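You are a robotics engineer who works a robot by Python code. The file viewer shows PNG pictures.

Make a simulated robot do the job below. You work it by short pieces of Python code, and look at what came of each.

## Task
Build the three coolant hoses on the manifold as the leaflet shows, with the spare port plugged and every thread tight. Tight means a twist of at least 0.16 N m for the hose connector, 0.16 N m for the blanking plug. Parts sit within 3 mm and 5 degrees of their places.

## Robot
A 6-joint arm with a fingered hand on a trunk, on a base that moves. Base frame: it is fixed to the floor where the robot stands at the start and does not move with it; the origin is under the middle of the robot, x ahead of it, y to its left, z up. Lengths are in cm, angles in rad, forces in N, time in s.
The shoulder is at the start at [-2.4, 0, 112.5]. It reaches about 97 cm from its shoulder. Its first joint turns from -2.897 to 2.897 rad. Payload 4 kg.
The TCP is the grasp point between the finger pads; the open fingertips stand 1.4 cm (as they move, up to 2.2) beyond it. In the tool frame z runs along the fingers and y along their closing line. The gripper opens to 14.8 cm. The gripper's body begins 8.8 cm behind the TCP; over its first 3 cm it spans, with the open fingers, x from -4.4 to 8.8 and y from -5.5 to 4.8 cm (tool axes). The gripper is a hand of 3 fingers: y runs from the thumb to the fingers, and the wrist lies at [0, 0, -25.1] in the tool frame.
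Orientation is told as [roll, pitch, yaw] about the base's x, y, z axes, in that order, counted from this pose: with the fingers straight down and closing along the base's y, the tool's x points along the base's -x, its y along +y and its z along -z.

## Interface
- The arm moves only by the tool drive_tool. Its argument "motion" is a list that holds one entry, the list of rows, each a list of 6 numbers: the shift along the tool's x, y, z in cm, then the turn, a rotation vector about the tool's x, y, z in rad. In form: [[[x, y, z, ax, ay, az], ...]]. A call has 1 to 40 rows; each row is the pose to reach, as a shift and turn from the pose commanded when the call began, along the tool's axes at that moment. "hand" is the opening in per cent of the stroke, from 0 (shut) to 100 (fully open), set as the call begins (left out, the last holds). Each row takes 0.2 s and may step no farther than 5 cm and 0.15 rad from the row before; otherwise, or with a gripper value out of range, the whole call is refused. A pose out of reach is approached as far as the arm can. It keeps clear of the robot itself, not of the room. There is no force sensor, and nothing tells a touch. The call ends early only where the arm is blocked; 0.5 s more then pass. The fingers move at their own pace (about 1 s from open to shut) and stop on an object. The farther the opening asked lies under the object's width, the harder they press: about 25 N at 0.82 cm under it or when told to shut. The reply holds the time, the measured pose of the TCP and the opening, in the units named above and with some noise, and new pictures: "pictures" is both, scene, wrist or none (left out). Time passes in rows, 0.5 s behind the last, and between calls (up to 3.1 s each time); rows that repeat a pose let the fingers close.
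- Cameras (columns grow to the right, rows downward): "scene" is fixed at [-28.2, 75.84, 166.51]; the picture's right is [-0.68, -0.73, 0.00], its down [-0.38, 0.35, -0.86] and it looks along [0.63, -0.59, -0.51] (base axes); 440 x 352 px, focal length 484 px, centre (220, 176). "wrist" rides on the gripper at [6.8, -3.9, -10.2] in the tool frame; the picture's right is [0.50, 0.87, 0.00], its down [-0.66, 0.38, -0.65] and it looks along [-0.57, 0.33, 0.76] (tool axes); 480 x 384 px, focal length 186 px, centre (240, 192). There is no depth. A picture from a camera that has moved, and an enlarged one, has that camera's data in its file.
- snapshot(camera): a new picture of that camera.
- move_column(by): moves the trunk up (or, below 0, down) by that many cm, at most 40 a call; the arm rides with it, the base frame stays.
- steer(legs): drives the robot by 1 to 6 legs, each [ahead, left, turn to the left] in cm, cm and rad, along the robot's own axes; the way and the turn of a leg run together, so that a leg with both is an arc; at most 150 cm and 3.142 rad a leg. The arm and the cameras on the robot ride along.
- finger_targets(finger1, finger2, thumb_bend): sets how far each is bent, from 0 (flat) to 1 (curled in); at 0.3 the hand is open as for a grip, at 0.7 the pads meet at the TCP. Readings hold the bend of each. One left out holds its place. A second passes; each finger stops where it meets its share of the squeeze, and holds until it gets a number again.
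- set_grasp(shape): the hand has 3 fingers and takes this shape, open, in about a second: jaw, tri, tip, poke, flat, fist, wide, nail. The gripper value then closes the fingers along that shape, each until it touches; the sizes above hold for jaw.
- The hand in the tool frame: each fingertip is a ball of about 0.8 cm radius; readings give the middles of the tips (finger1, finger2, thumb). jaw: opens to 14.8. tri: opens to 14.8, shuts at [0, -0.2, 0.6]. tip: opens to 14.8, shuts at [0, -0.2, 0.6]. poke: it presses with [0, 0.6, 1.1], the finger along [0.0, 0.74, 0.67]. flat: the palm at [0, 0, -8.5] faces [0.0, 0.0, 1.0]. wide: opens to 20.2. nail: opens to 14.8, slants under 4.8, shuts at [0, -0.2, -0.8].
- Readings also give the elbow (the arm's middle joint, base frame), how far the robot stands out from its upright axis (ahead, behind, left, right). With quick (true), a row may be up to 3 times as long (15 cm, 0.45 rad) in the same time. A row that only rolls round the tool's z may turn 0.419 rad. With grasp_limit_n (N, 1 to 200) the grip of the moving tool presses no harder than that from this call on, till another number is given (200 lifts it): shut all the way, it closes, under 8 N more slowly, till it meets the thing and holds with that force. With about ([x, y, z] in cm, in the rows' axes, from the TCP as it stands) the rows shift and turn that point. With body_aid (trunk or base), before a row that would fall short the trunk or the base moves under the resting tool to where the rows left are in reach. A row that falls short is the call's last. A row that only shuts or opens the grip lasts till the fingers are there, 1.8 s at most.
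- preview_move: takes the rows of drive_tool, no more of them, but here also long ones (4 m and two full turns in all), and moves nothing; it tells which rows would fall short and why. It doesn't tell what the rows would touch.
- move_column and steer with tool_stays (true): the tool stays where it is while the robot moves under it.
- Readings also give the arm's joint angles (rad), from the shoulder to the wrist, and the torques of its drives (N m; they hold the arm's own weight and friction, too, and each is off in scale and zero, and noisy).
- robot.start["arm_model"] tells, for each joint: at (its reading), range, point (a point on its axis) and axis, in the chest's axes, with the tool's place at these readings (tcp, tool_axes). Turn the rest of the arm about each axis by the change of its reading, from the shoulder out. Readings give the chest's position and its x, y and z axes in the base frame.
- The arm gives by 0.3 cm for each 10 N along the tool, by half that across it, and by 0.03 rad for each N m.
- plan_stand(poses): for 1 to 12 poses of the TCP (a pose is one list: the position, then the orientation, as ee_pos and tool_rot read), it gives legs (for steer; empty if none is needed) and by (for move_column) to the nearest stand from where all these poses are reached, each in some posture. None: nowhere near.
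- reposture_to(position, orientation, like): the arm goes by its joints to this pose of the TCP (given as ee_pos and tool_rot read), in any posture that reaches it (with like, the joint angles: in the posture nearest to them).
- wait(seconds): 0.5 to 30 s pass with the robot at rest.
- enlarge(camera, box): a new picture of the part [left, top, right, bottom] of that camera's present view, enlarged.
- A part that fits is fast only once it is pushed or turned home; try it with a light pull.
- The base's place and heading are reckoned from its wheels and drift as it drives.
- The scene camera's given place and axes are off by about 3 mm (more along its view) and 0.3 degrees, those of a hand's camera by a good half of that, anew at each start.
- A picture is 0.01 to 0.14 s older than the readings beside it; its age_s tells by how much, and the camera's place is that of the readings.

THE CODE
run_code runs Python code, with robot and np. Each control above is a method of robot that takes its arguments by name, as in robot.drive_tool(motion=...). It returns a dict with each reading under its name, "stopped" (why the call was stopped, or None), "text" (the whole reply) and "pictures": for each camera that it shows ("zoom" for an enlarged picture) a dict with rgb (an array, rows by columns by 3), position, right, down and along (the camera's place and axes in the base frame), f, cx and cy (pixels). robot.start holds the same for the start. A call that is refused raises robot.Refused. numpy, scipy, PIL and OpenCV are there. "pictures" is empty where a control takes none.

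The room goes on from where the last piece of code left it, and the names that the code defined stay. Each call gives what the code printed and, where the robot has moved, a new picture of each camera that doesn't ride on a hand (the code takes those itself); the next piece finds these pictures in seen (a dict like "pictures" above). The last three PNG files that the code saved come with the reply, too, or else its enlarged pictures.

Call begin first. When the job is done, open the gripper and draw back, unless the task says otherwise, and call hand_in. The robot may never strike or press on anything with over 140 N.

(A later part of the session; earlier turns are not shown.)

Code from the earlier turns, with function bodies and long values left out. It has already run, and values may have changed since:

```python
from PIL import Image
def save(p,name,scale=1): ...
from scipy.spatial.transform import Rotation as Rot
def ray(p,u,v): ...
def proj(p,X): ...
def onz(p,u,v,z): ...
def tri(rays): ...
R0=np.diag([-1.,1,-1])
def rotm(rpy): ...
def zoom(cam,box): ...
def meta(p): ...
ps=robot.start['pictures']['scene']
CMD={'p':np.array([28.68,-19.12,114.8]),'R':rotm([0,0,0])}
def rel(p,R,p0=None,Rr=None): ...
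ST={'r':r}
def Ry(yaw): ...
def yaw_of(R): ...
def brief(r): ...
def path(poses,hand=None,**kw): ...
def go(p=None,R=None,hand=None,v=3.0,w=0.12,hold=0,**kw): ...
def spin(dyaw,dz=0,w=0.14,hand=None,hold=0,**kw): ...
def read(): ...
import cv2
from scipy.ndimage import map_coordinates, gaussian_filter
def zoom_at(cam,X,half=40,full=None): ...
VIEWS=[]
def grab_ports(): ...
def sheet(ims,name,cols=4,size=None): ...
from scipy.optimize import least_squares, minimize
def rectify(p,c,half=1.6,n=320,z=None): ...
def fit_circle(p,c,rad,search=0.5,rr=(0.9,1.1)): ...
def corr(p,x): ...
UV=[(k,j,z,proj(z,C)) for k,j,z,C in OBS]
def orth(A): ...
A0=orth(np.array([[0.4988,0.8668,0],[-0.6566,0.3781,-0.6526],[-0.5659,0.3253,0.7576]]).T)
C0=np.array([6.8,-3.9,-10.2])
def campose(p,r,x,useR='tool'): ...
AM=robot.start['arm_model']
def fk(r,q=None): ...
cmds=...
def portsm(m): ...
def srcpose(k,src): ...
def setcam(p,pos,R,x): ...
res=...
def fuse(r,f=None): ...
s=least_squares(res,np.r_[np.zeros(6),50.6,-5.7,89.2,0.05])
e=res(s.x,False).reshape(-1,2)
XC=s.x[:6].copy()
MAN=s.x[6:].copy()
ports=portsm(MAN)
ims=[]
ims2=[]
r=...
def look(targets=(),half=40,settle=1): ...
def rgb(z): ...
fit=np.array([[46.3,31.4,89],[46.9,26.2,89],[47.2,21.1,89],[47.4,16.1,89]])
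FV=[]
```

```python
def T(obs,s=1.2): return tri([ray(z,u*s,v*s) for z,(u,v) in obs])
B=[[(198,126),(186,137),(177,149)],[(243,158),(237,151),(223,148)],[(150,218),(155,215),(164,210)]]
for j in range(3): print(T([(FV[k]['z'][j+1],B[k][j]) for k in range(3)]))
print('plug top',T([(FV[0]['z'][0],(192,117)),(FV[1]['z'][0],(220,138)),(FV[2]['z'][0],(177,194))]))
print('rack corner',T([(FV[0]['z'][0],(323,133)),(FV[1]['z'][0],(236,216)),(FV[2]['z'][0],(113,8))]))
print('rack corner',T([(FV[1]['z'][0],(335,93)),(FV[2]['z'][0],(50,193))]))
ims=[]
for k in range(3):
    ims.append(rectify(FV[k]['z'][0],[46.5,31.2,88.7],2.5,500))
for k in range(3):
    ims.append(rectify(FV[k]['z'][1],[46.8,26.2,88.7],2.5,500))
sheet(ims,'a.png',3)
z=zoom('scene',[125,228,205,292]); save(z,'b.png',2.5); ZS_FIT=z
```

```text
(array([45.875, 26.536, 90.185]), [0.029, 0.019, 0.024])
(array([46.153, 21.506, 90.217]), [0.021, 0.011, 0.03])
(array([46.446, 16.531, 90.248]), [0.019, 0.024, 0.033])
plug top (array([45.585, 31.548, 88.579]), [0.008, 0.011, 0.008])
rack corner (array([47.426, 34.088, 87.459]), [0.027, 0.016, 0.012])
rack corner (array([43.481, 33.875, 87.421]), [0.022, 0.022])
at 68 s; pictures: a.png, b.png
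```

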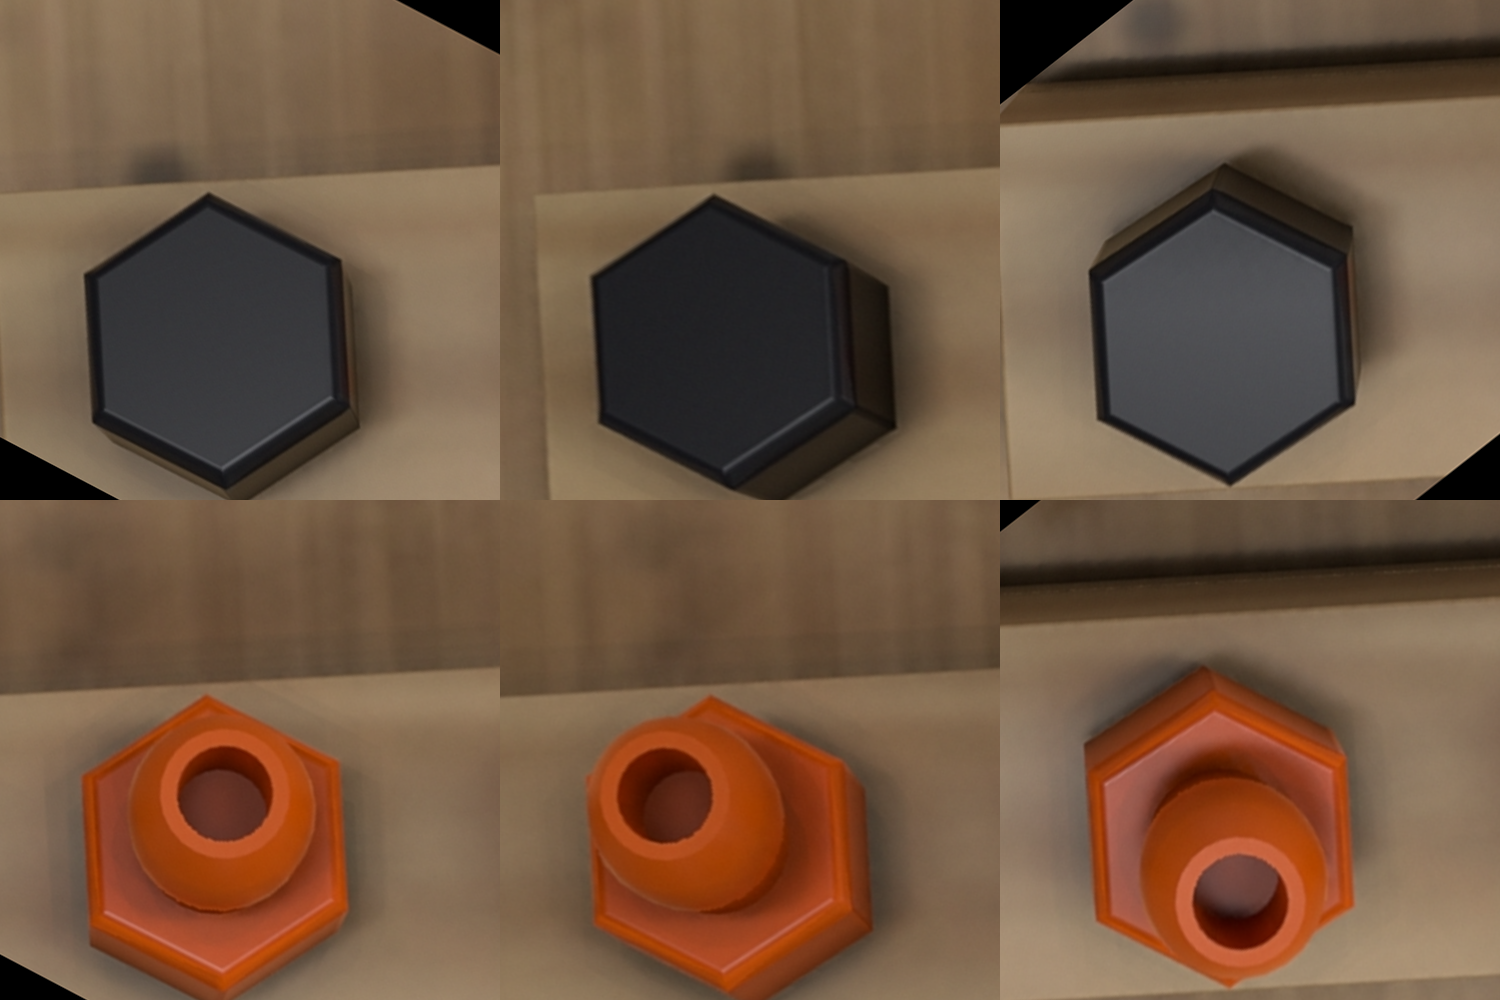

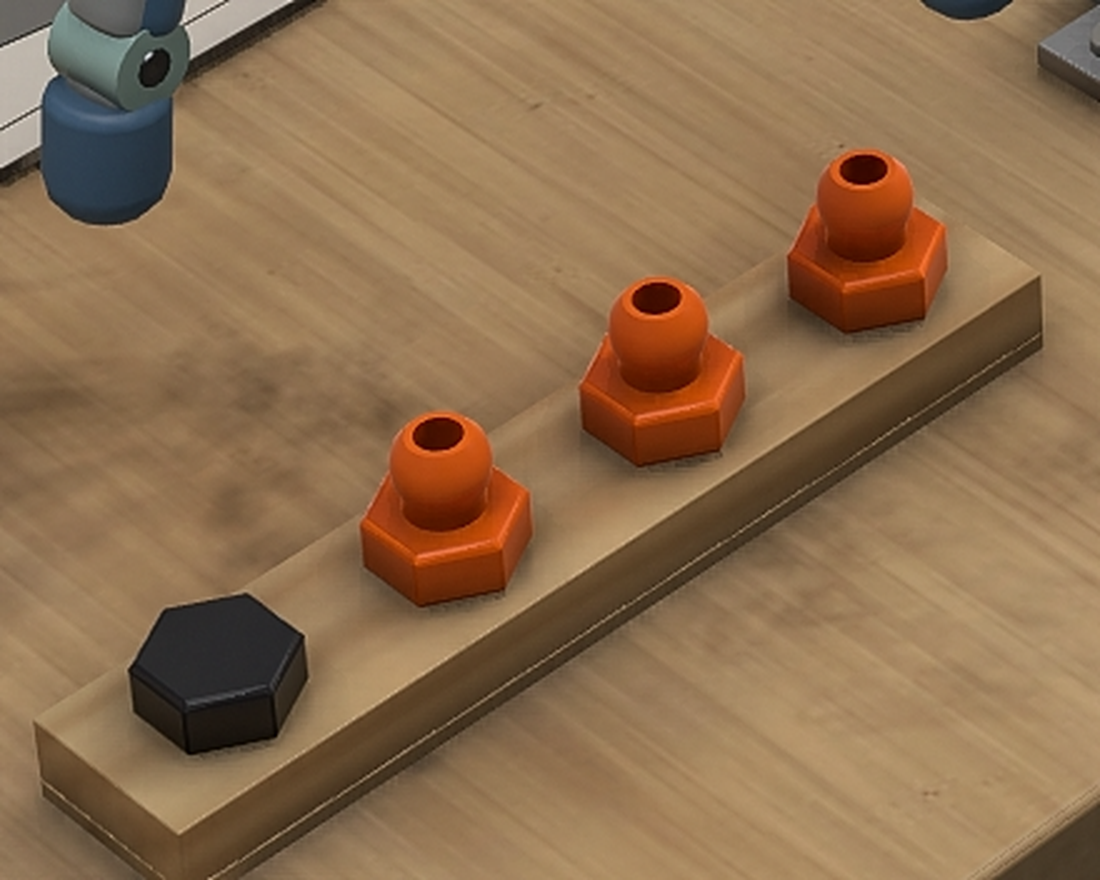

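```python
YM=0.056
def pose_now(n=1):
    r=read(); f=robot.snapshot(camera='wrist')['pictures']['wrist']; return fuse(r,f)
def fine(p,R=None,tol=0.035,it=4,verbose=True,axes=(1,1,1),rot=True):
    p=np.array(p,float); R=CMD['R'] if R is None else R; ax=np.array(axes)
    for i in range(it+1):
        pos,Rm=pose_now(); e=(p-pos)*ax; er=Rot.from_matrix(R@Rm.T).as_rotvec()
        if verbose: print('  err',e,(er*1e3).round(1))
        if (np.abs(e).max()<tol and (not rot or np.abs(er).max()<0.006)) or i==it: break
        Rn=Rot.from_rotvec(er*0.7).as_matrix()@CMD['R'] if rot and np.abs(er).max()>0.004 else CMD['R']
        go(CMD['p']+0.8*e,Rn)
    return pos,Rm
ACT=[0,1,3,4,5,6]
def tq(n=3):
    return np.mean([read()['joint torques'] for i in range(n)],0)
def wrench(t,t0,r=None):
    r=ST['r'] if r is None else r
    p,R,ax,pt=fk(r); J=np.array([np.r_[np.cross(ax[i],(p-pt[i])/100),ax[i]] for i in ACT])
    return np.linalg.solve(J,(np.array(t)-t0)[ACT])
def pct(cm): return cm/14.8*100
PLUG=np.array([45.585,31.548,88.58])
yp=YM-np.pi/3
go([45.6,31.5,97],Ry(yp),hand=pct(4.2))
go([*PLUG[:2],91.0],v=2); fine([*PLUG[:2],91.0],Ry(yp))
v=look([PLUG],45); print(brief(ST['r']))
def mark(z,pts,col=(0,255,0)):
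    im=np.ascontiguousarray(np.asarray(z['rgb']).astype(np.uint8)).copy()
    for u,v_ in np.atleast_2d(proj(z,np.array(pts))):
        if np.isfinite(u) and abs(u)<1e4 and abs(v_)<1e4: cv2.circle(im,(int(round((u-.5)*16)),int(round((v_-.5)*16))),16,col,-1,cv2.LINE_AA,4)
    return im
def ring(c,r,n=36): t=np.linspace(0,2*np.pi,n,endpoint=False); return np.array(c)+np.stack([r*np.cos(t),r*np.sin(t),0*t],1)
def hexpts(c,af,yaw,n=5):
    V=[np.array(c)+af/np.sqrt(3)*np.array([np.cos(yaw+k*np.pi/3),np.sin(yaw+k*np.pi/3),0]) for k in range(7)]
    return np.array([V[k]+(V[k+1]-V[k])*i/n for k in range(6) for i in range(n)])
Image.fromarray(mark(v['z'][0],hexpts(PLUG-[0,0,.1],2.6,YM))).resize((960,768),Image.LANCZOS).save('a.png')
save(zoom_at('scene',PLUG+[0,0,2],36),'b.png',2)
```

```text
err [-0.101  0.058 -0.042] [1.1 2.  0. ]
  err [-0.071  0.008 -0.069] [ 1.3  2.5 -0.3]
  err [-0.017 -0.046  0.023] [0.8 2.3 0.2]
  err [-0.047 -0.052 -0.03 ] [-0.2  3.7  0.6]
  err [0.039 0.06  0.085] [ 0.5  2.4 -0. ]
t77.9 p[45.61, 31.55, 90.95] rot[0.001, -0.001, -0.991] op4.2 q7 0.295 tq[-2.89, -21.06, -0.06, -8.76, 0.11, 0.14, 0.13] stop:None
at 78 s; pictures: scene, a.png, b.png
```

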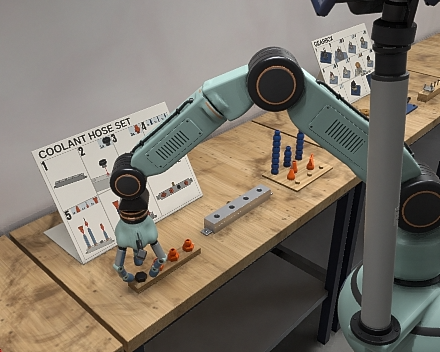

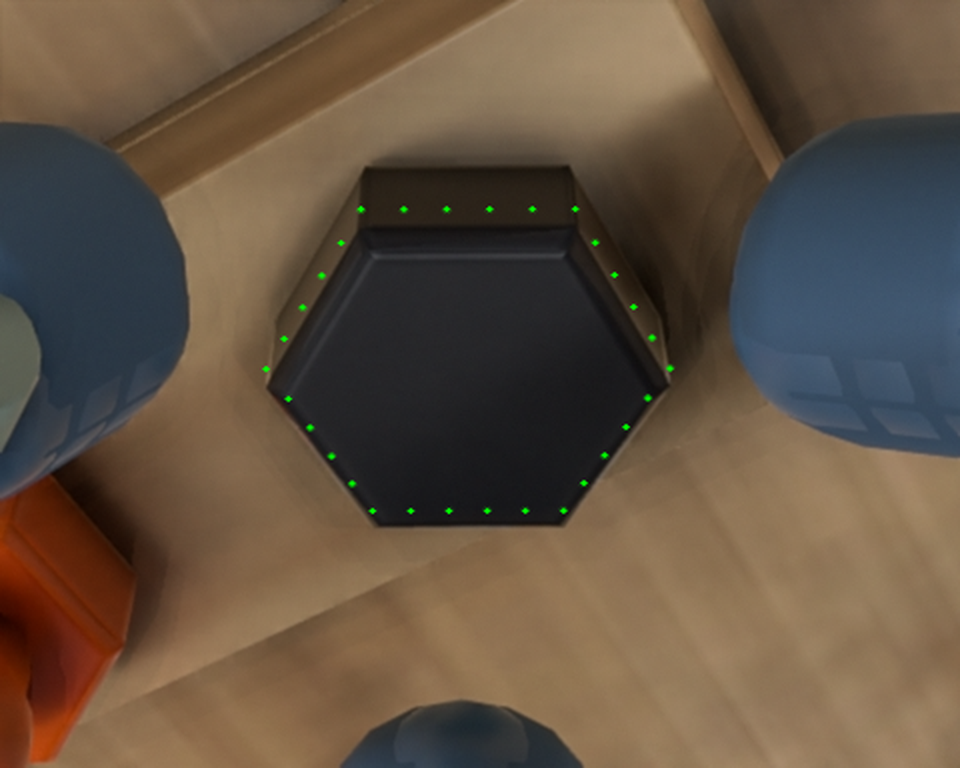

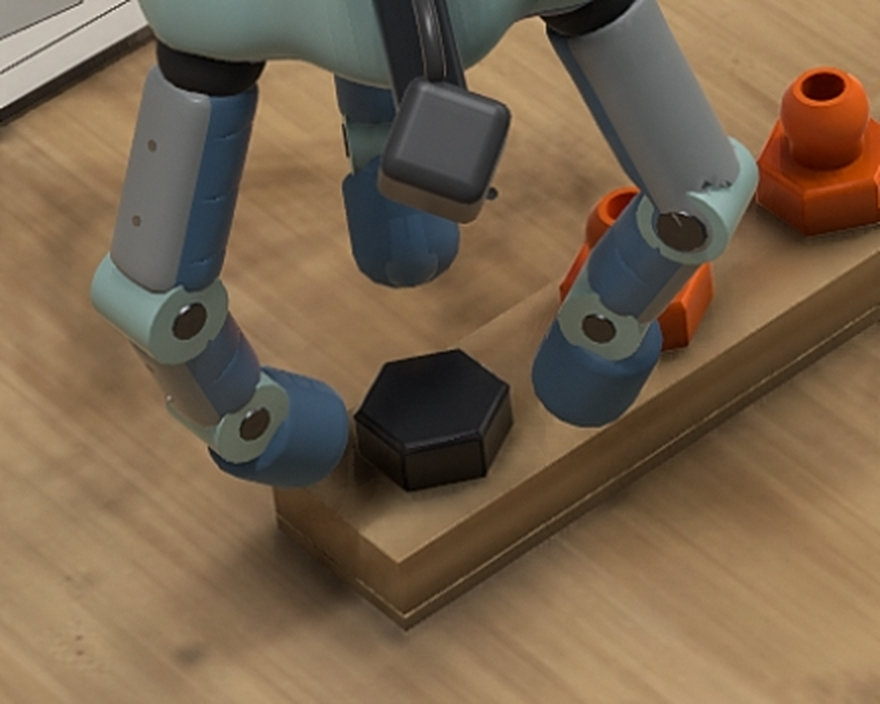

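```python
from scipy.spatial import ConvexHull
def hexv(c,af,yaw): return np.array([np.array(c)+af/np.sqrt(3)*np.array([np.cos(yaw+k*np.pi/3),np.sin(yaw+k*np.pi/3),0]) for k in range(6)])
def hull_samples(z,V,step=6,skip=0.12):
    uv=proj(z,V); h=ConvexHull(uv).vertices; out=[]
    for a,b in zip(h,np.roll(h,-1)):
        L=np.linalg.norm(uv[b]-uv[a]); n=int(L/step)
        if n<2: continue
        for t in np.linspace(skip,1-skip,n): out.append((a,b,t))
    a,b,t=np.array(out).T; a=a.astype(int);b=b.astype(int)
    d=uv[b]-uv[a]; d/=np.linalg.norm(d,axis=1)[:,None]
    return a,b,t,np.stack([d[:,1],-d[:,0]],1)
def feat(z,kind):
    im=np.asarray(z['rgb']).astype(float)
    if kind=='dark': return gaussian_filter(-np.log(im[...,0]+10),1.0)
    s=im.sum(2)+30
    if kind=='orange': return gaussian_filter((im[...,0]-im[...,1])/s*4,1.0)
    if kind=='blue': return gaussian_filter((im[...,2]-im[...,0])/s*3,1.0)
def edge_search(F,uv,nrm,L):
    s=np.arange(-L,L+.01,0.5); P=uv[:,None,:]+s[None,:,None]*nrm[:,None,:]-0.5
    val=map_coordinates(F,[P[...,1],P[...,0]],order=1,mode='nearest'); g=-(np.gradient(val,axis=1))*2
    i=g.argmax(1); gm=g.max(1); ok=(i>0)&(i<len(s)-1)&(uv[:,0]>2)&(uv[:,1]>2)&(uv[:,0]<F.shape[1]-2)&(uv[:,1]<F.shape[0]-2)
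    return uv+s[i][:,None]*nrm, gm, ok
def fit_hull(pics,Vfn,x0,kind,Ls=(14,8,4,3),gmin=0.04,prior=None):
    x=np.array(x0,float); Fs=[feat(z,kind) for z in pics]
    for L in Ls:
        D=[]
        for k,(z,F) in enumerate(zip(pics,Fs)):
            V=Vfn(x,k); a,b,t,n=hull_samples(z,V); uv=proj(z,V[a]*(1-t[:,None])+V[b]*t[:,None])
            e,g,ok=edge_search(F,uv,n,L); ok&=g>gmin; D.append((a[ok],b[ok],t[ok],n[ok],e[ok]))
        def rs(x):
            o=[]
            for k,(z,(a,b,t,n,e)) in enumerate(zip(pics,D)):
                V=Vfn(x,k); o.append(((proj(z,V[a]*(1-t[:,None])+V[b]*t[:,None])-e)*n).sum(1))
            if prior is not None: o.append(prior(x))
            return np.concatenate(o)
        s=least_squares(rs,x,loss='soft_l1',f_scale=0.7,x_scale=0.1); x=s.x
    return x,np.median(np.abs(s.fun))
def draw_hull(z,V):
    a,b,t,n=hull_samples(z,V,8,0); return mark(z,V[a]*(1-t[:,None])+V[b]*t[:,None])
def plugV(c,yaw,af=2.6,h=1.1,ch=0.1):
    c=np.array(c); return np.vstack([hexv(c,af-2*ch,yaw),hexv(c-[0,0,ch],af,yaw),hexv(c-[0,0,h],af,yaw)])
PV=[v]
go(CMD['p']+[0,0,2],hand=pct(6))
for d in (-2.09,4.19):
    spin(d if d<0 else 3.8); PV.append(look([PLUG],45)); print(brief(ST['r']))
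pics=[q['z'][0] for q in PV]
x,e=fit_hull(pics,lambda x,k:plugV(x[:3],x[3],x[4],x[5]),[*PLUG,YM,2.6,1.1],'dark'); print(x,e)
sheet([draw_hull(z,plugV(x[:3],x[3],x[4],x[5])) for z in pics],'a.png',3)
```

```text
t82.5 p[45.54, 31.56, 92.79] rot[-0.001, -0.003, -3.082] op5.95 q7 2.372 tq[-2.93, -20.68, -0.13, -9.15, 0.09, 0.05, 0.08] stop:None
t89.3 p[45.58, 31.48, 92.83] rot[-0.001, 0.002, 0.719] op5.95 q7 -1.419 tq[-2.92, -20.68, -0.3, -9.23, 0.08, 0.13, 0.17] stop:None
[45.638 31.518 88.718  0.063  2.575  1.013] 0.8303714861962059
at 89 s; pictures: scene, a.png
```

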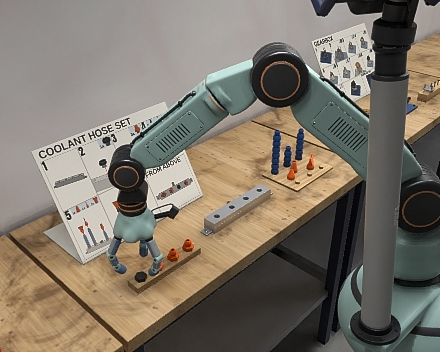

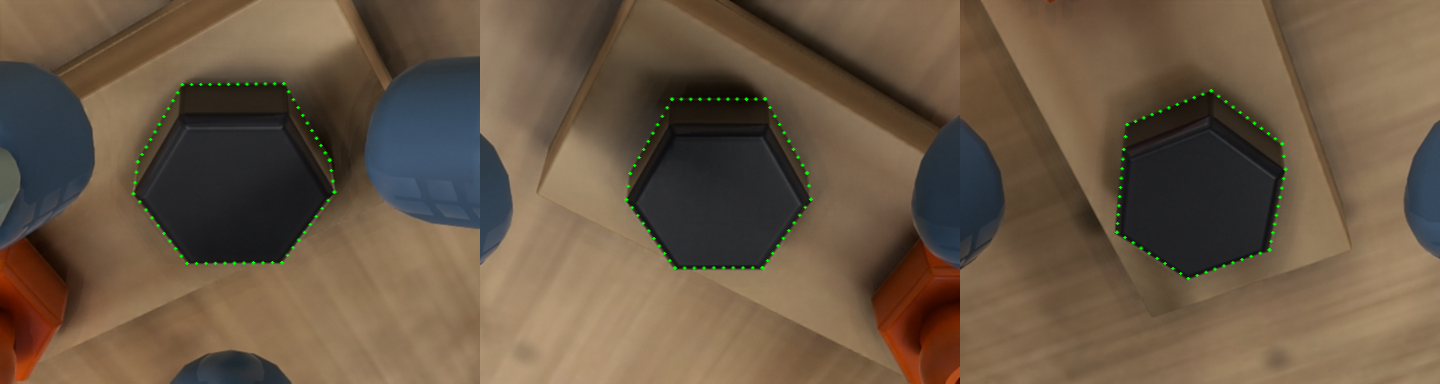

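```python
PLUG=x[:3].copy(); yp=0.06+np.pi/3
go([*PLUG[:2],92.5],Ry(yp),hand=pct(3.8))
go([*PLUG[:2],90.3],v=1); fine([*PLUG[:2],90.3],Ry(yp),it=2)
t0=tq(4)
go(CMD['p']+[0,0,-1.27],v=0.5); fine([*PLUG[:2],89.03],Ry(yp),it=1)
print('F',wrench(tq(),t0))
v=look([PLUG],45); print(brief(ST['r']),v['pos']); save(v['z'][0],'a.png',1.5)
r=go(hand=0,hold=5,grasp_limit_n=8); print(brief(r),r['fingertips'],r['bend'])
print('F',wrench(tq(),t0))
v=look([PLUG],45); print(brief(ST['r']),v['pos']); save(v['z'][0],'b.png',1.5)
save(zoom_at('scene',PLUG+[0,0,1],36),'c.png',2)
```

```text
err [-0.214 -0.062 -0.031] [-0.4  1.2 -1.5]
  err [-0.034 -0.014 -0.013] [-0.3  1.4 -2. ]
  err [ 0.001 -0.012 -0.187] [-3.4  1.4 -1.1]
  err [-0.01   0.136 -0.068] [-5.1  2.2 -0.8]
F [-3.121 -5.236 -5.219  0.74  -0.738  0.018]
t99.4 p[45.65, 31.47, 89.03] rot[0.001, -0.003, 1.108] op3.8 q7 -1.812 tq[-1.62, -17.54, -0.14, -6.05, -0.21, 0.64, 0.13] stop:None [45.674 31.425 89.154]
t101.2 p[45.64, 31.51, 89.0] rot[0.0, -0.003, 1.105] op3.55 q7 -1.808 tq[-1.7, -17.59, -0.13, -5.6, -0.15, 0.63, 0.09] stop:None [[2.14, 1.43, 0.56], [-2.28, 1.29, 0.52], [0.01, -2.33, 0.66]] [0.6, 0.6, 0.61]
F [-3.433 -5.362 -5.516  0.773 -0.782  0.023]
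t103.2 p[45.64, 31.51, 89.0] rot[0.0, -0.003, 1.105] op3.55 q7 -1.808 tq[-1.73, -17.5, -0.18, -5.5, -0.14, 0.62, 0.11] stop:None [45.656 31.478 89.129]
at 103 s; pictures: scene, a.png, b.png, c.png
```

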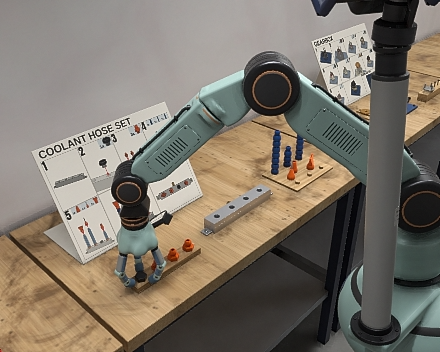

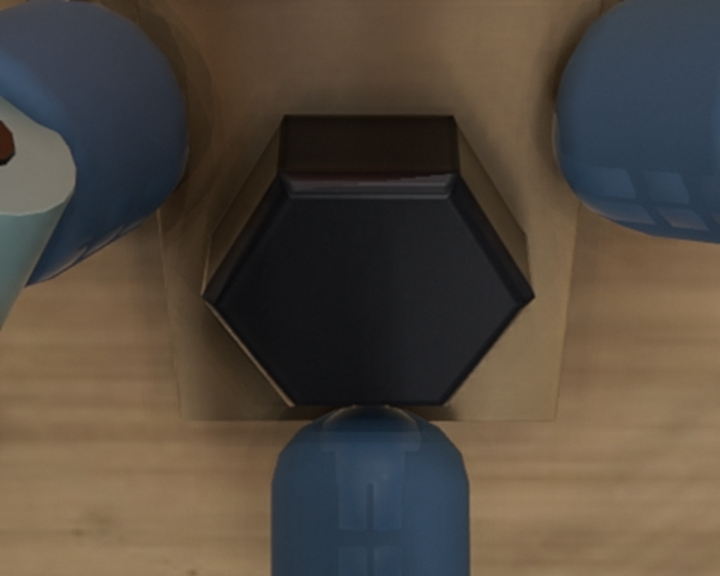

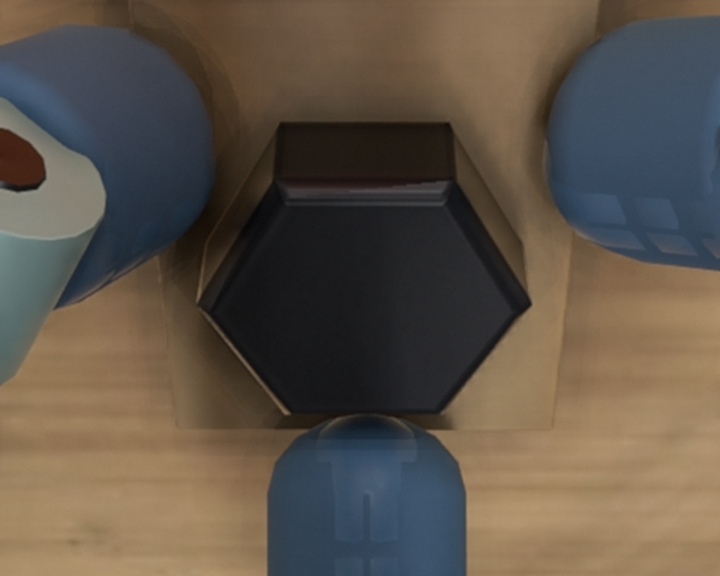

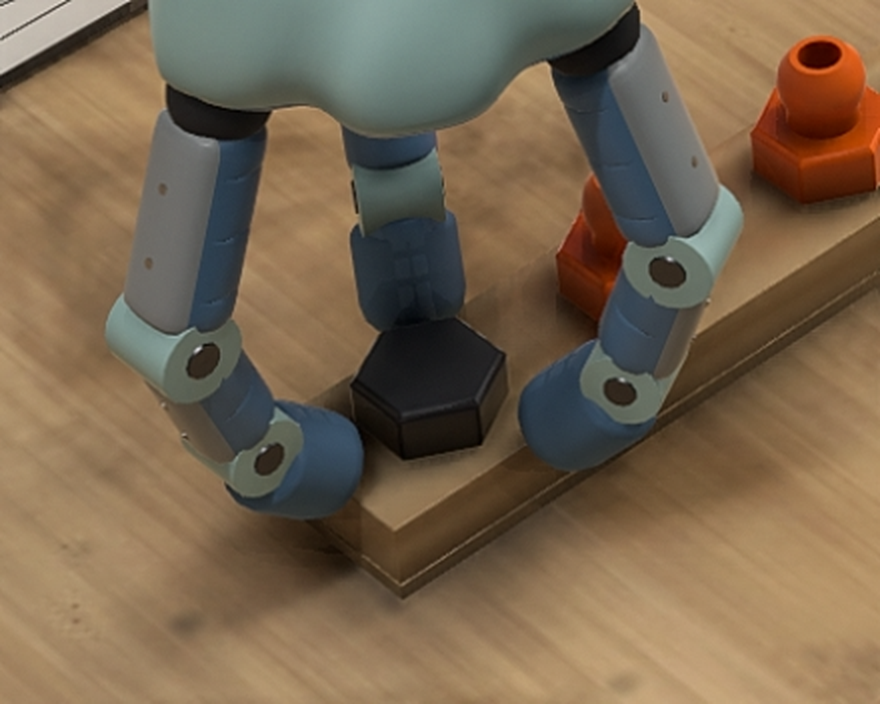

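```python
def wrench(t,t0,r=None,sm=0.05):
    r=ST['r'] if r is None else r
    p,R,ax,pt=fk(r); J=np.array([np.r_[np.cross(ax[i],(p-pt[i])/100),ax[i]] for i in ACT])
    sg=np.array([.15,.2,.2,.04,.04,.02]); A=np.vstack([J/sg[:,None],np.diag([0,0,0,1/sm,1/sm,0])[3:5]]); b=np.r_[(np.array(t)-t0)[ACT]/sg,0,0]
    return np.linalg.lstsq(A,b,rcond=None)[0]
print(wrench(tq(),t0))
go(hand=pct(4.0),grasp_limit_n=200); 
for k in range(4):
    go(CMD['p']+[0,0,0.1]); print(CMD['p'][2],pose_now()[0],wrench(tq(),t0))
go(CMD['p']+[0,0,10],v=2)
# side view of thumb: tool x axis along the scene view ray
Pv=np.array([42,24,102.]); d=Pv-ps['position']; d/=np.linalg.norm(d)
zt=np.array([0,0,-1.]); zt=zt-d*(zt@d); zt/=np.linalg.norm(zt)
xt=-d; Rv=np.array([xt,np.cross(zt,xt),zt]).T; print(Rot.from_matrix(Rv@R0.T).as_euler('xyz'))
print(robot.preview_move(motion=[[rel(Pv,Rv)]])['text'])
```

```text
[-0.599 -2.406 -5.981  0.029 -0.026  0.021]
88.95603990488968 [45.663 31.368 89.163] [-0.908 -0.866 -4.195 -0.012 -0.041  0.017]
89.05603990488967 [45.667 31.319 89.181] [-0.869 -0.841 -3.883 -0.    -0.033  0.017]
89.15603990488967 [45.58  31.448 89.19 ] [-0.128 -0.241 -0.26   0.007 -0.007  0.008]
89.25603990488966 [45.584 31.423 89.297] [-0.047 -0.007  0.03   0.002 -0.007  0.008]
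[ 0.     0.637 -0.636]
every row is in reach
fingertips at the last pose, as now bent (base frame): [[41.1, 26.6, 102.9], [44.2, 24.2, 100.1], [40.2, 22.0, 101.5]]
at 117 s; pictures: scene
```

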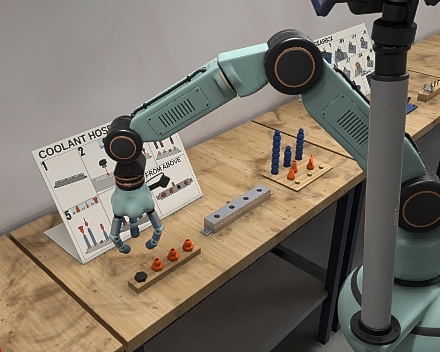

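```python
go(Pv,Ry(-0.636),hand=pct(2.7)); go(Pv,Rv,w=0.1); 
v=look(); print(ST['r']['fingertips'],ST['r']['opening'])
z=zoom_at('scene',Pv,36)
# rectify on the thumb's plane (tool y,z)
def rect_plane(p,o,ex,ey,half,n):
    g=np.linspace(-half,half,n); X=o+g[None,:,None]*ex+g[:,None,None]*ey
    uv=proj(p,X.reshape(-1,3)).reshape(n,n,2)-0.5
    return cv2.remap(np.asarray(p['rgb']).astype(np.uint8),uv[...,0].astype(np.float32),uv[...,1].astype(np.float32),cv2.INTER_CUBIC)
def grid(im,half,step=1,col=(255,255,0)):
    im=im.copy(); n=im.shape[0]
    for t in np.arange(-np.floor(half),half+.001,step):
        for s_ in np.arange(-np.floor(half),half+.001,step):
            cv2.drawMarker(im,(int(round((t+half)/(2*half)*(n-1))),int(round((s_+half)/(2*half)*(n-1)))),col,cv2.MARKER_CROSS,7,1)
    return im
Image.fromarray(grid(rect_plane(z,v['pos']+v['R']@[0,0,-2],v['R'][:,1],v['R'][:,2],6,1201),6)).save('a.png')
zz=zoom('wrist',[160,110,320,238]); save(zz,'b.png',2); ZT=setcam(zz,np.zeros(3),np.eye(3),XC)
```

```text
[[1.75, 1.0, 0.45], [-1.84, 1.02, 0.58], [0.02, -2.25, 0.61]] 2.7
at 123 s; pictures: scene, a.png, b.png
```

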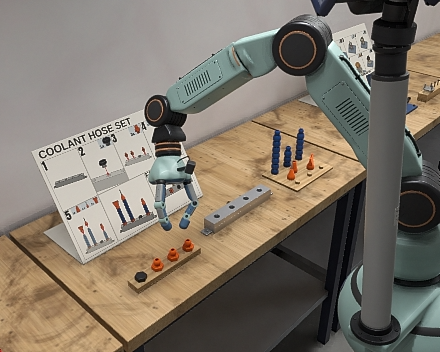

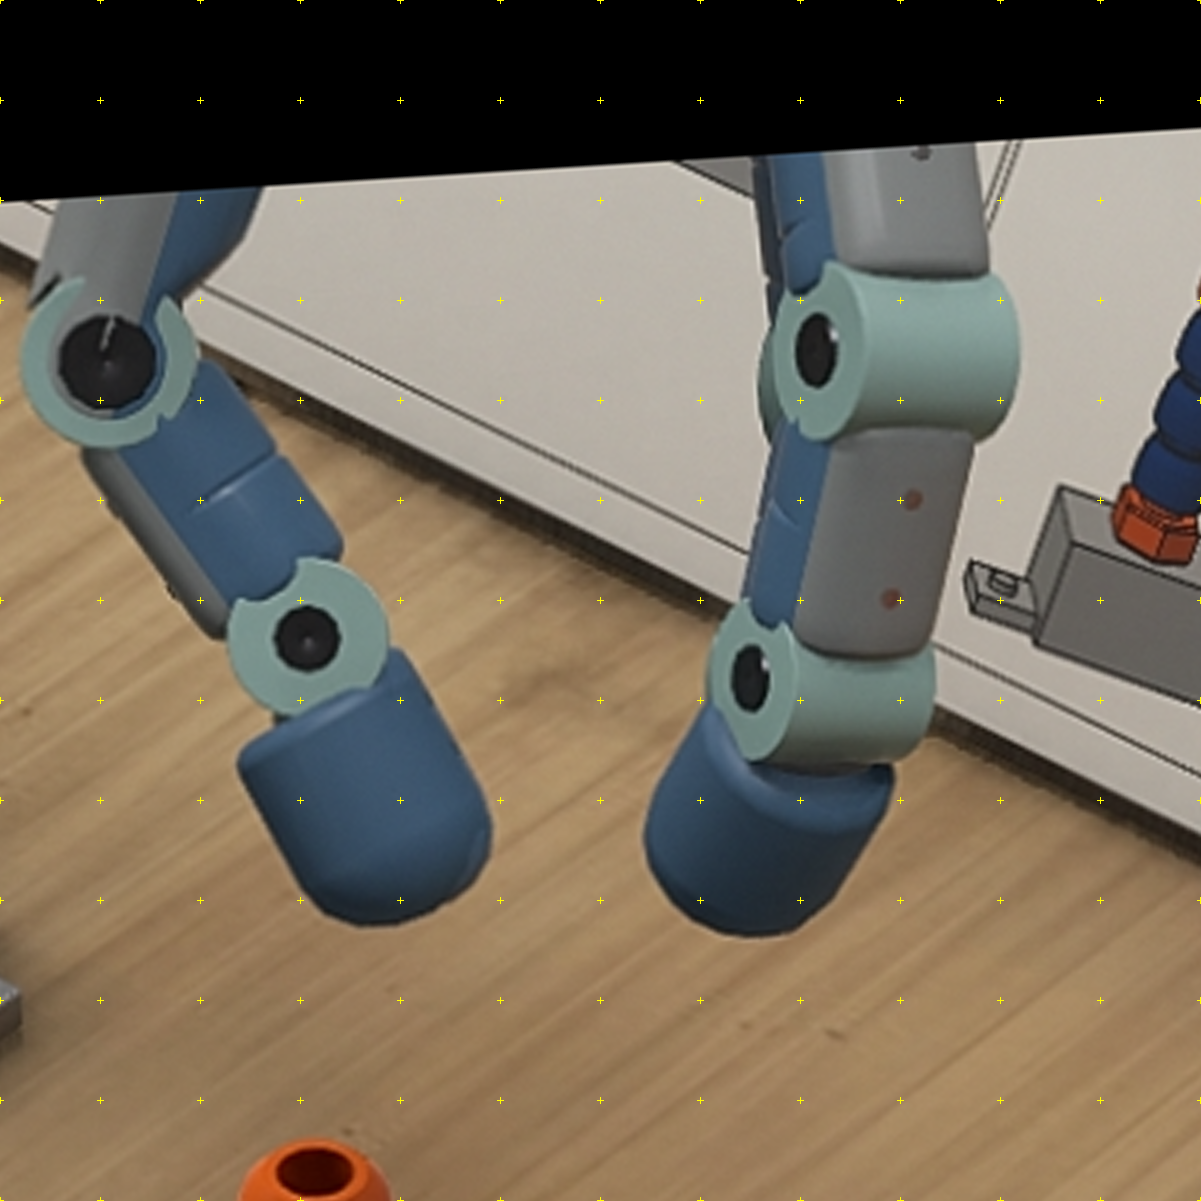

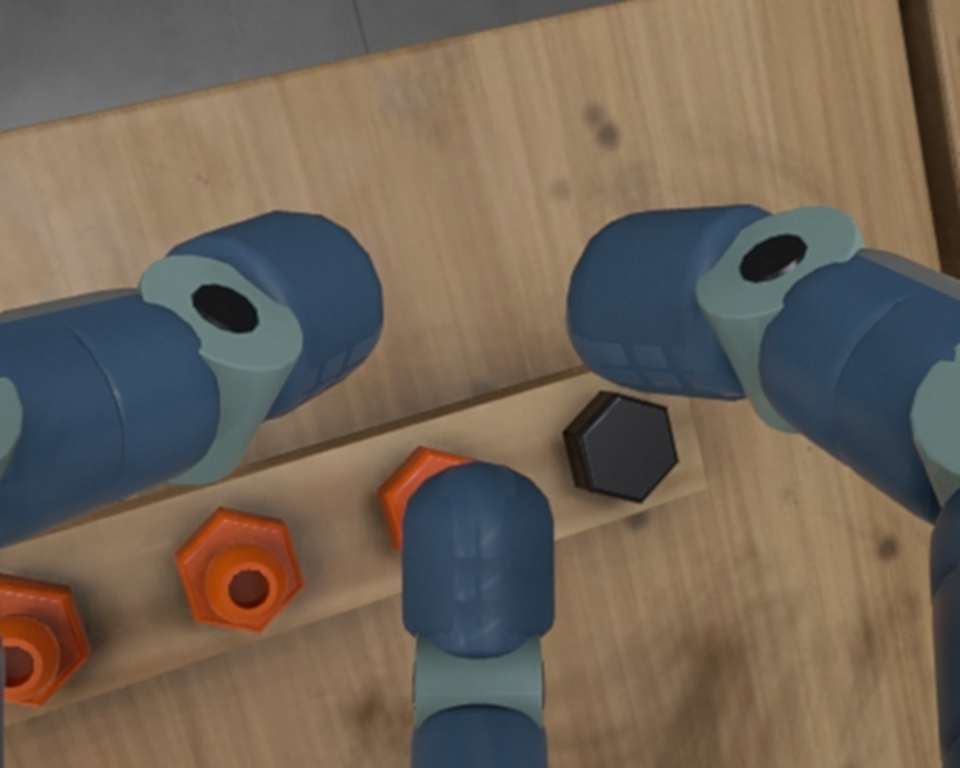

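```python
def side():
    v=look(); z=zoom_at('scene',Pv+v['R']@[0,0,-1],36)
    return grid(rect_plane(z,v['pos']+v['R']@[0,0,-1],v['R'][:,1],v['R'][:,2],5,700),5)
ims=[]
for sh in ('jaw','tip','nail','wide'):
    r=robot.set_grasp(shape=sh); ST['r']=r
    mx=20.2 if sh=='wide' else 14.8
    r=go(hand=2.7/mx*100,hold=6); print(sh,r['opening'],r['fingertips'],r['bend'])
    ims.append(side())
sheet(ims,'a.png',2)
```

```text
jaw 2.65 [[1.94, 1.03, 0.55], [-1.98, 1.1, 0.58], [-0.03, -2.13, 0.65]] [0.63, 0.63, 0.63]
tip 2.7 [[1.85, 1.04, 0.55], [-1.81, 1.05, 0.54], [-0.03, -2.08, 0.52]] [0.63, 0.63, 0.63]
nail 2.76 [[1.94, 1.1, -0.78], [-1.79, 1.08, -0.79], [0.05, -2.18, -0.77]] [0.68, 0.68, 0.56]
wide 2.69 [[1.83, 1.06, 0.63], [-1.9, 1.08, 0.66], [0.01, -2.2, 0.57]] [0.63, 0.63, 0.63]
at 144 s; pictures: scene, a.png
```

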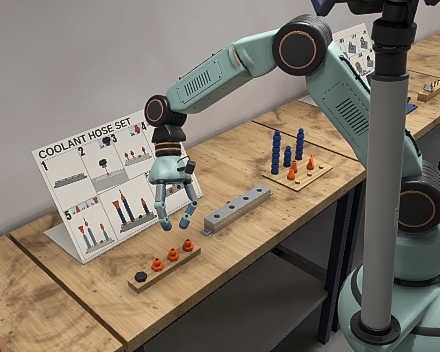

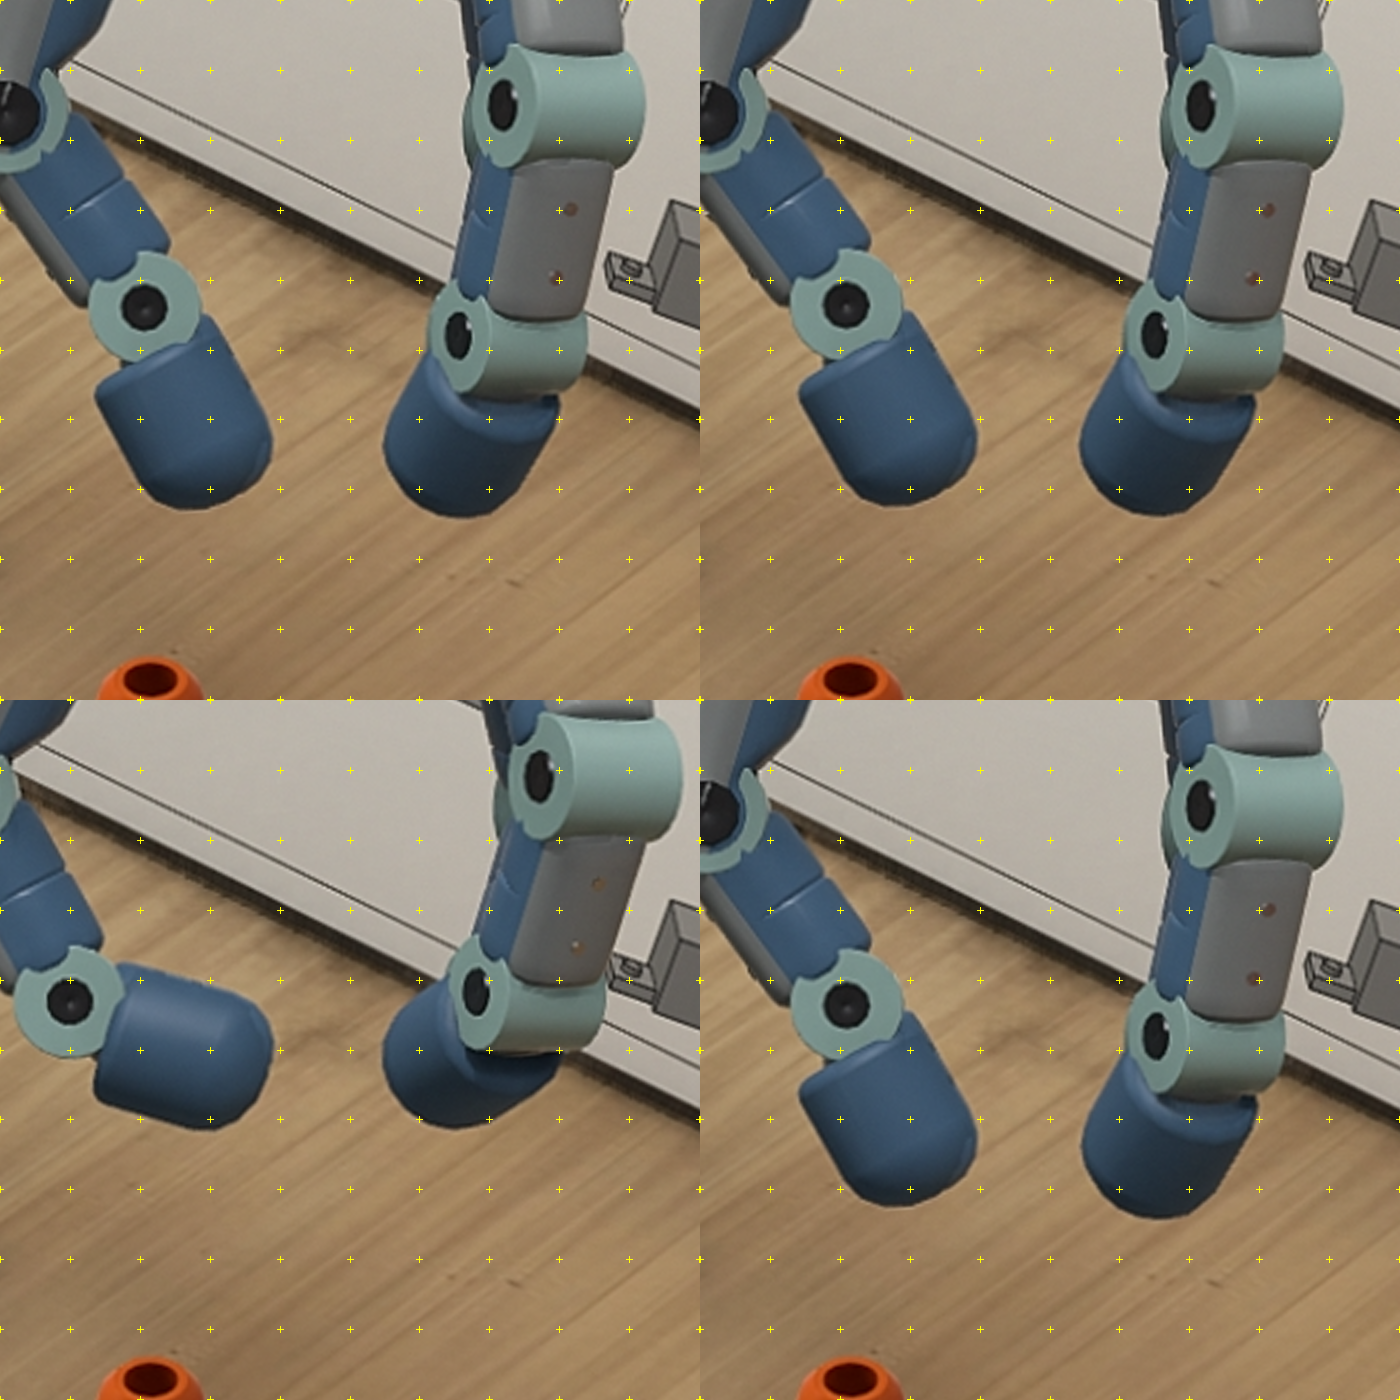

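```python
r=robot.set_grasp(shape='tri'); ST['r']=r
go(Pv,Ry(-0.636),w=0.1,hand=pct(3.6))
go([*PLUG[:2],94],Ry(yp))
go([*PLUG[:2],90.3],v=1); fine([*PLUG[:2],90.3],Ry(yp),it=2)
t0=tq(4)
go(CMD['p']+[0,0,-1.02],v=0.4); print(CMD['p'],pose_now()[0])
print('F',wrench(tq(),t0))
v=look([PLUG],45); print(brief(ST['r']),v['pos']); save(v['z'][0],'a.png',1.5)
r=go(hand=0,hold=5,grasp_limit_n=10); print(brief(r),r['fingertips'],r['bend'])
print('F',wrench(tq(),t0))
v=look([PLUG],45); print(brief(ST['r']),v['pos']); save(v['z'][0],'b.png',1.5)
save(zoom_at('scene',PLUG+[0,0,1],36),'c.png',2)
```

```text
err [-0.276  0.008 -0.068] [-1.9  1.   0.8]
  err [ 0.024 -0.056  0.01 ] [-2.4  0.7  0.7]
  err [ 0.027 -0.037  0.01 ] [-2.   0.7  1.3]
[45.437 31.479 89.234] [45.564 31.511 89.357]
F [ 0.109 -0.38  -2.588 -0.007 -0.023 -0.017]
t159.8 p[45.5, 31.43, 89.38] rot[0.0, 0.0, 1.106] op3.68 q7 -1.806 tq[-2.78, -20.28, -0.16, -7.46, 0.08, -0.03, 0.14] stop:None [45.581 31.49  89.35 ]
t161.3 p[45.51, 31.44, 89.34] rot[0.0, 0.0, 1.106] op2.82 q7 -1.806 tq[-2.85, -20.66, -0.03, -8.19, 0.11, 0.16, 0.1] stop:None [[1.66, 0.95, 0.49], [-1.82, 1.05, 0.51], [-0.02, -2.08, 0.53]] [0.64, 0.63, 0.62]
F [-0.14  -0.136 -0.769  0.009 -0.001  0.01 ]
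t163.3 p[45.5, 31.44, 89.34] rot[0.0, 0.0, 1.106] op2.87 q7 -1.806 tq[-2.73, -20.61, -0.19, -8.52, 0.03, 0.08, 0.14] stop:None [45.567 31.488 89.299]
at 163 s; pictures: scene, a.png, b.png, c.png
```

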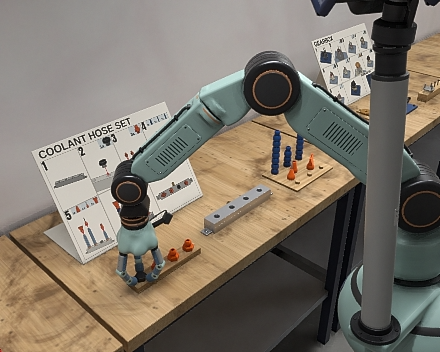

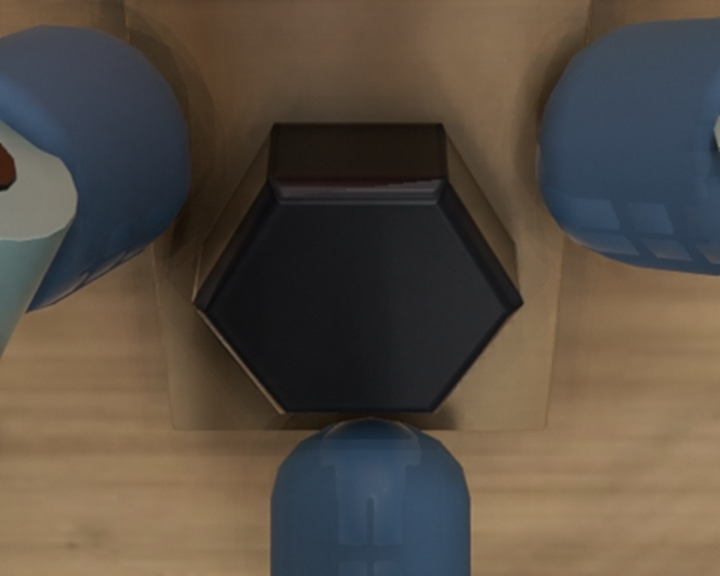

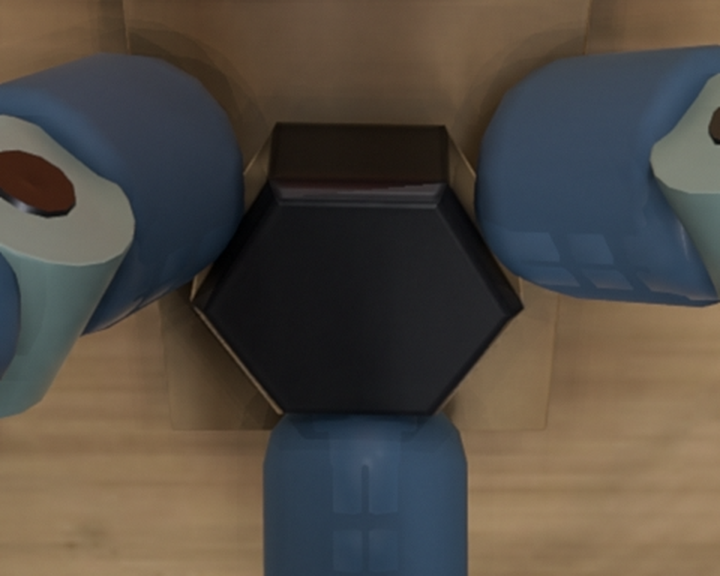

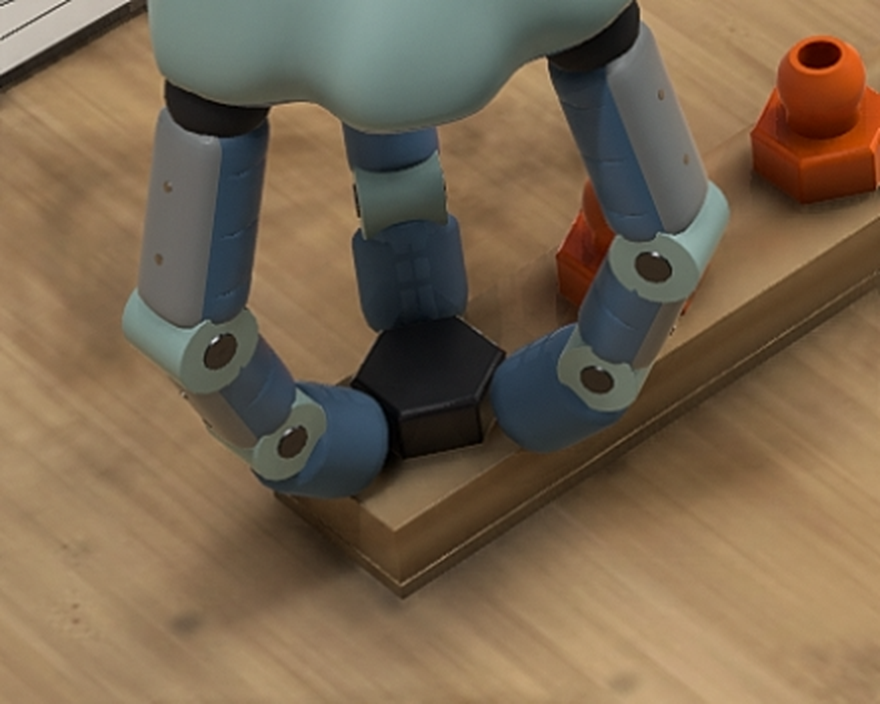

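```python
ims=[]
def toolpic(half=45,c=(0,0,1.3)):
    """zoom of the grasp region; returns (world-posed pic, tool-frame pic, view)"""
    r=read(); full=robot.snapshot(camera='wrist')['pictures']['wrist']; pos,R=fuse(r,full)
    u,v_=proj(setcam(full,np.zeros(3),np.eye(3),XC),np.array(c,float))
    z=zoom('wrist',[u-half,v_-half*.8,u+half,v_+half*.8])
    return setcam(z,pos,R,XC),setcam(z,np.zeros(3),np.eye(3),XC),dict(r=r,pos=pos,R=R,full=setcam(full,pos,R,XC))
for dz in (0.4,0.5,1.6):
    r=go(CMD['p']+[0,0,dz],v=0.25); zw_,zt_,v=toolpic(); print(brief(ST['r']),wrench(tq(2),t0)); ims+= [zw_['rgb'],cv2.resize(zoom_at('scene',PLUG+[0,0,1],36)['rgb'],(480,384))]
sheet(ims[::2]+ims[1::2],'a.png',3)
```

```text
t164.5 p[45.58, 31.51, 89.54] rot[0.0, 0.0, 1.106] op2.86 q7 -1.806 tq[-2.85, -20.89, -0.2, -8.81, 0.09, 0.12, 0.12] stop:None [-0.005  0.007  0.042  0.012  0.003  0.005]
t166.8 p[45.63, 31.43, 90.02] rot[0.0, 0.0, 1.106] op2.83 q7 -1.806 tq[-2.91, -20.84, -0.17, -8.92, 0.08, 0.11, 0.11] stop:None [ 0.085 -0.053  0.139  0.001 -0.003 -0.017]
t169.9 p[45.51, 31.52, 91.78] rot[0.0, 0.0, 1.106] op2.76 q7 -1.808 tq[-2.92, -20.59, -0.13, -9.0, 0.07, 0.09, 0.14] stop:None [ 0.068  0.085 -0.014 -0.007  0.005 -0.007]
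at 171 s; pictures: scene, a.png
```

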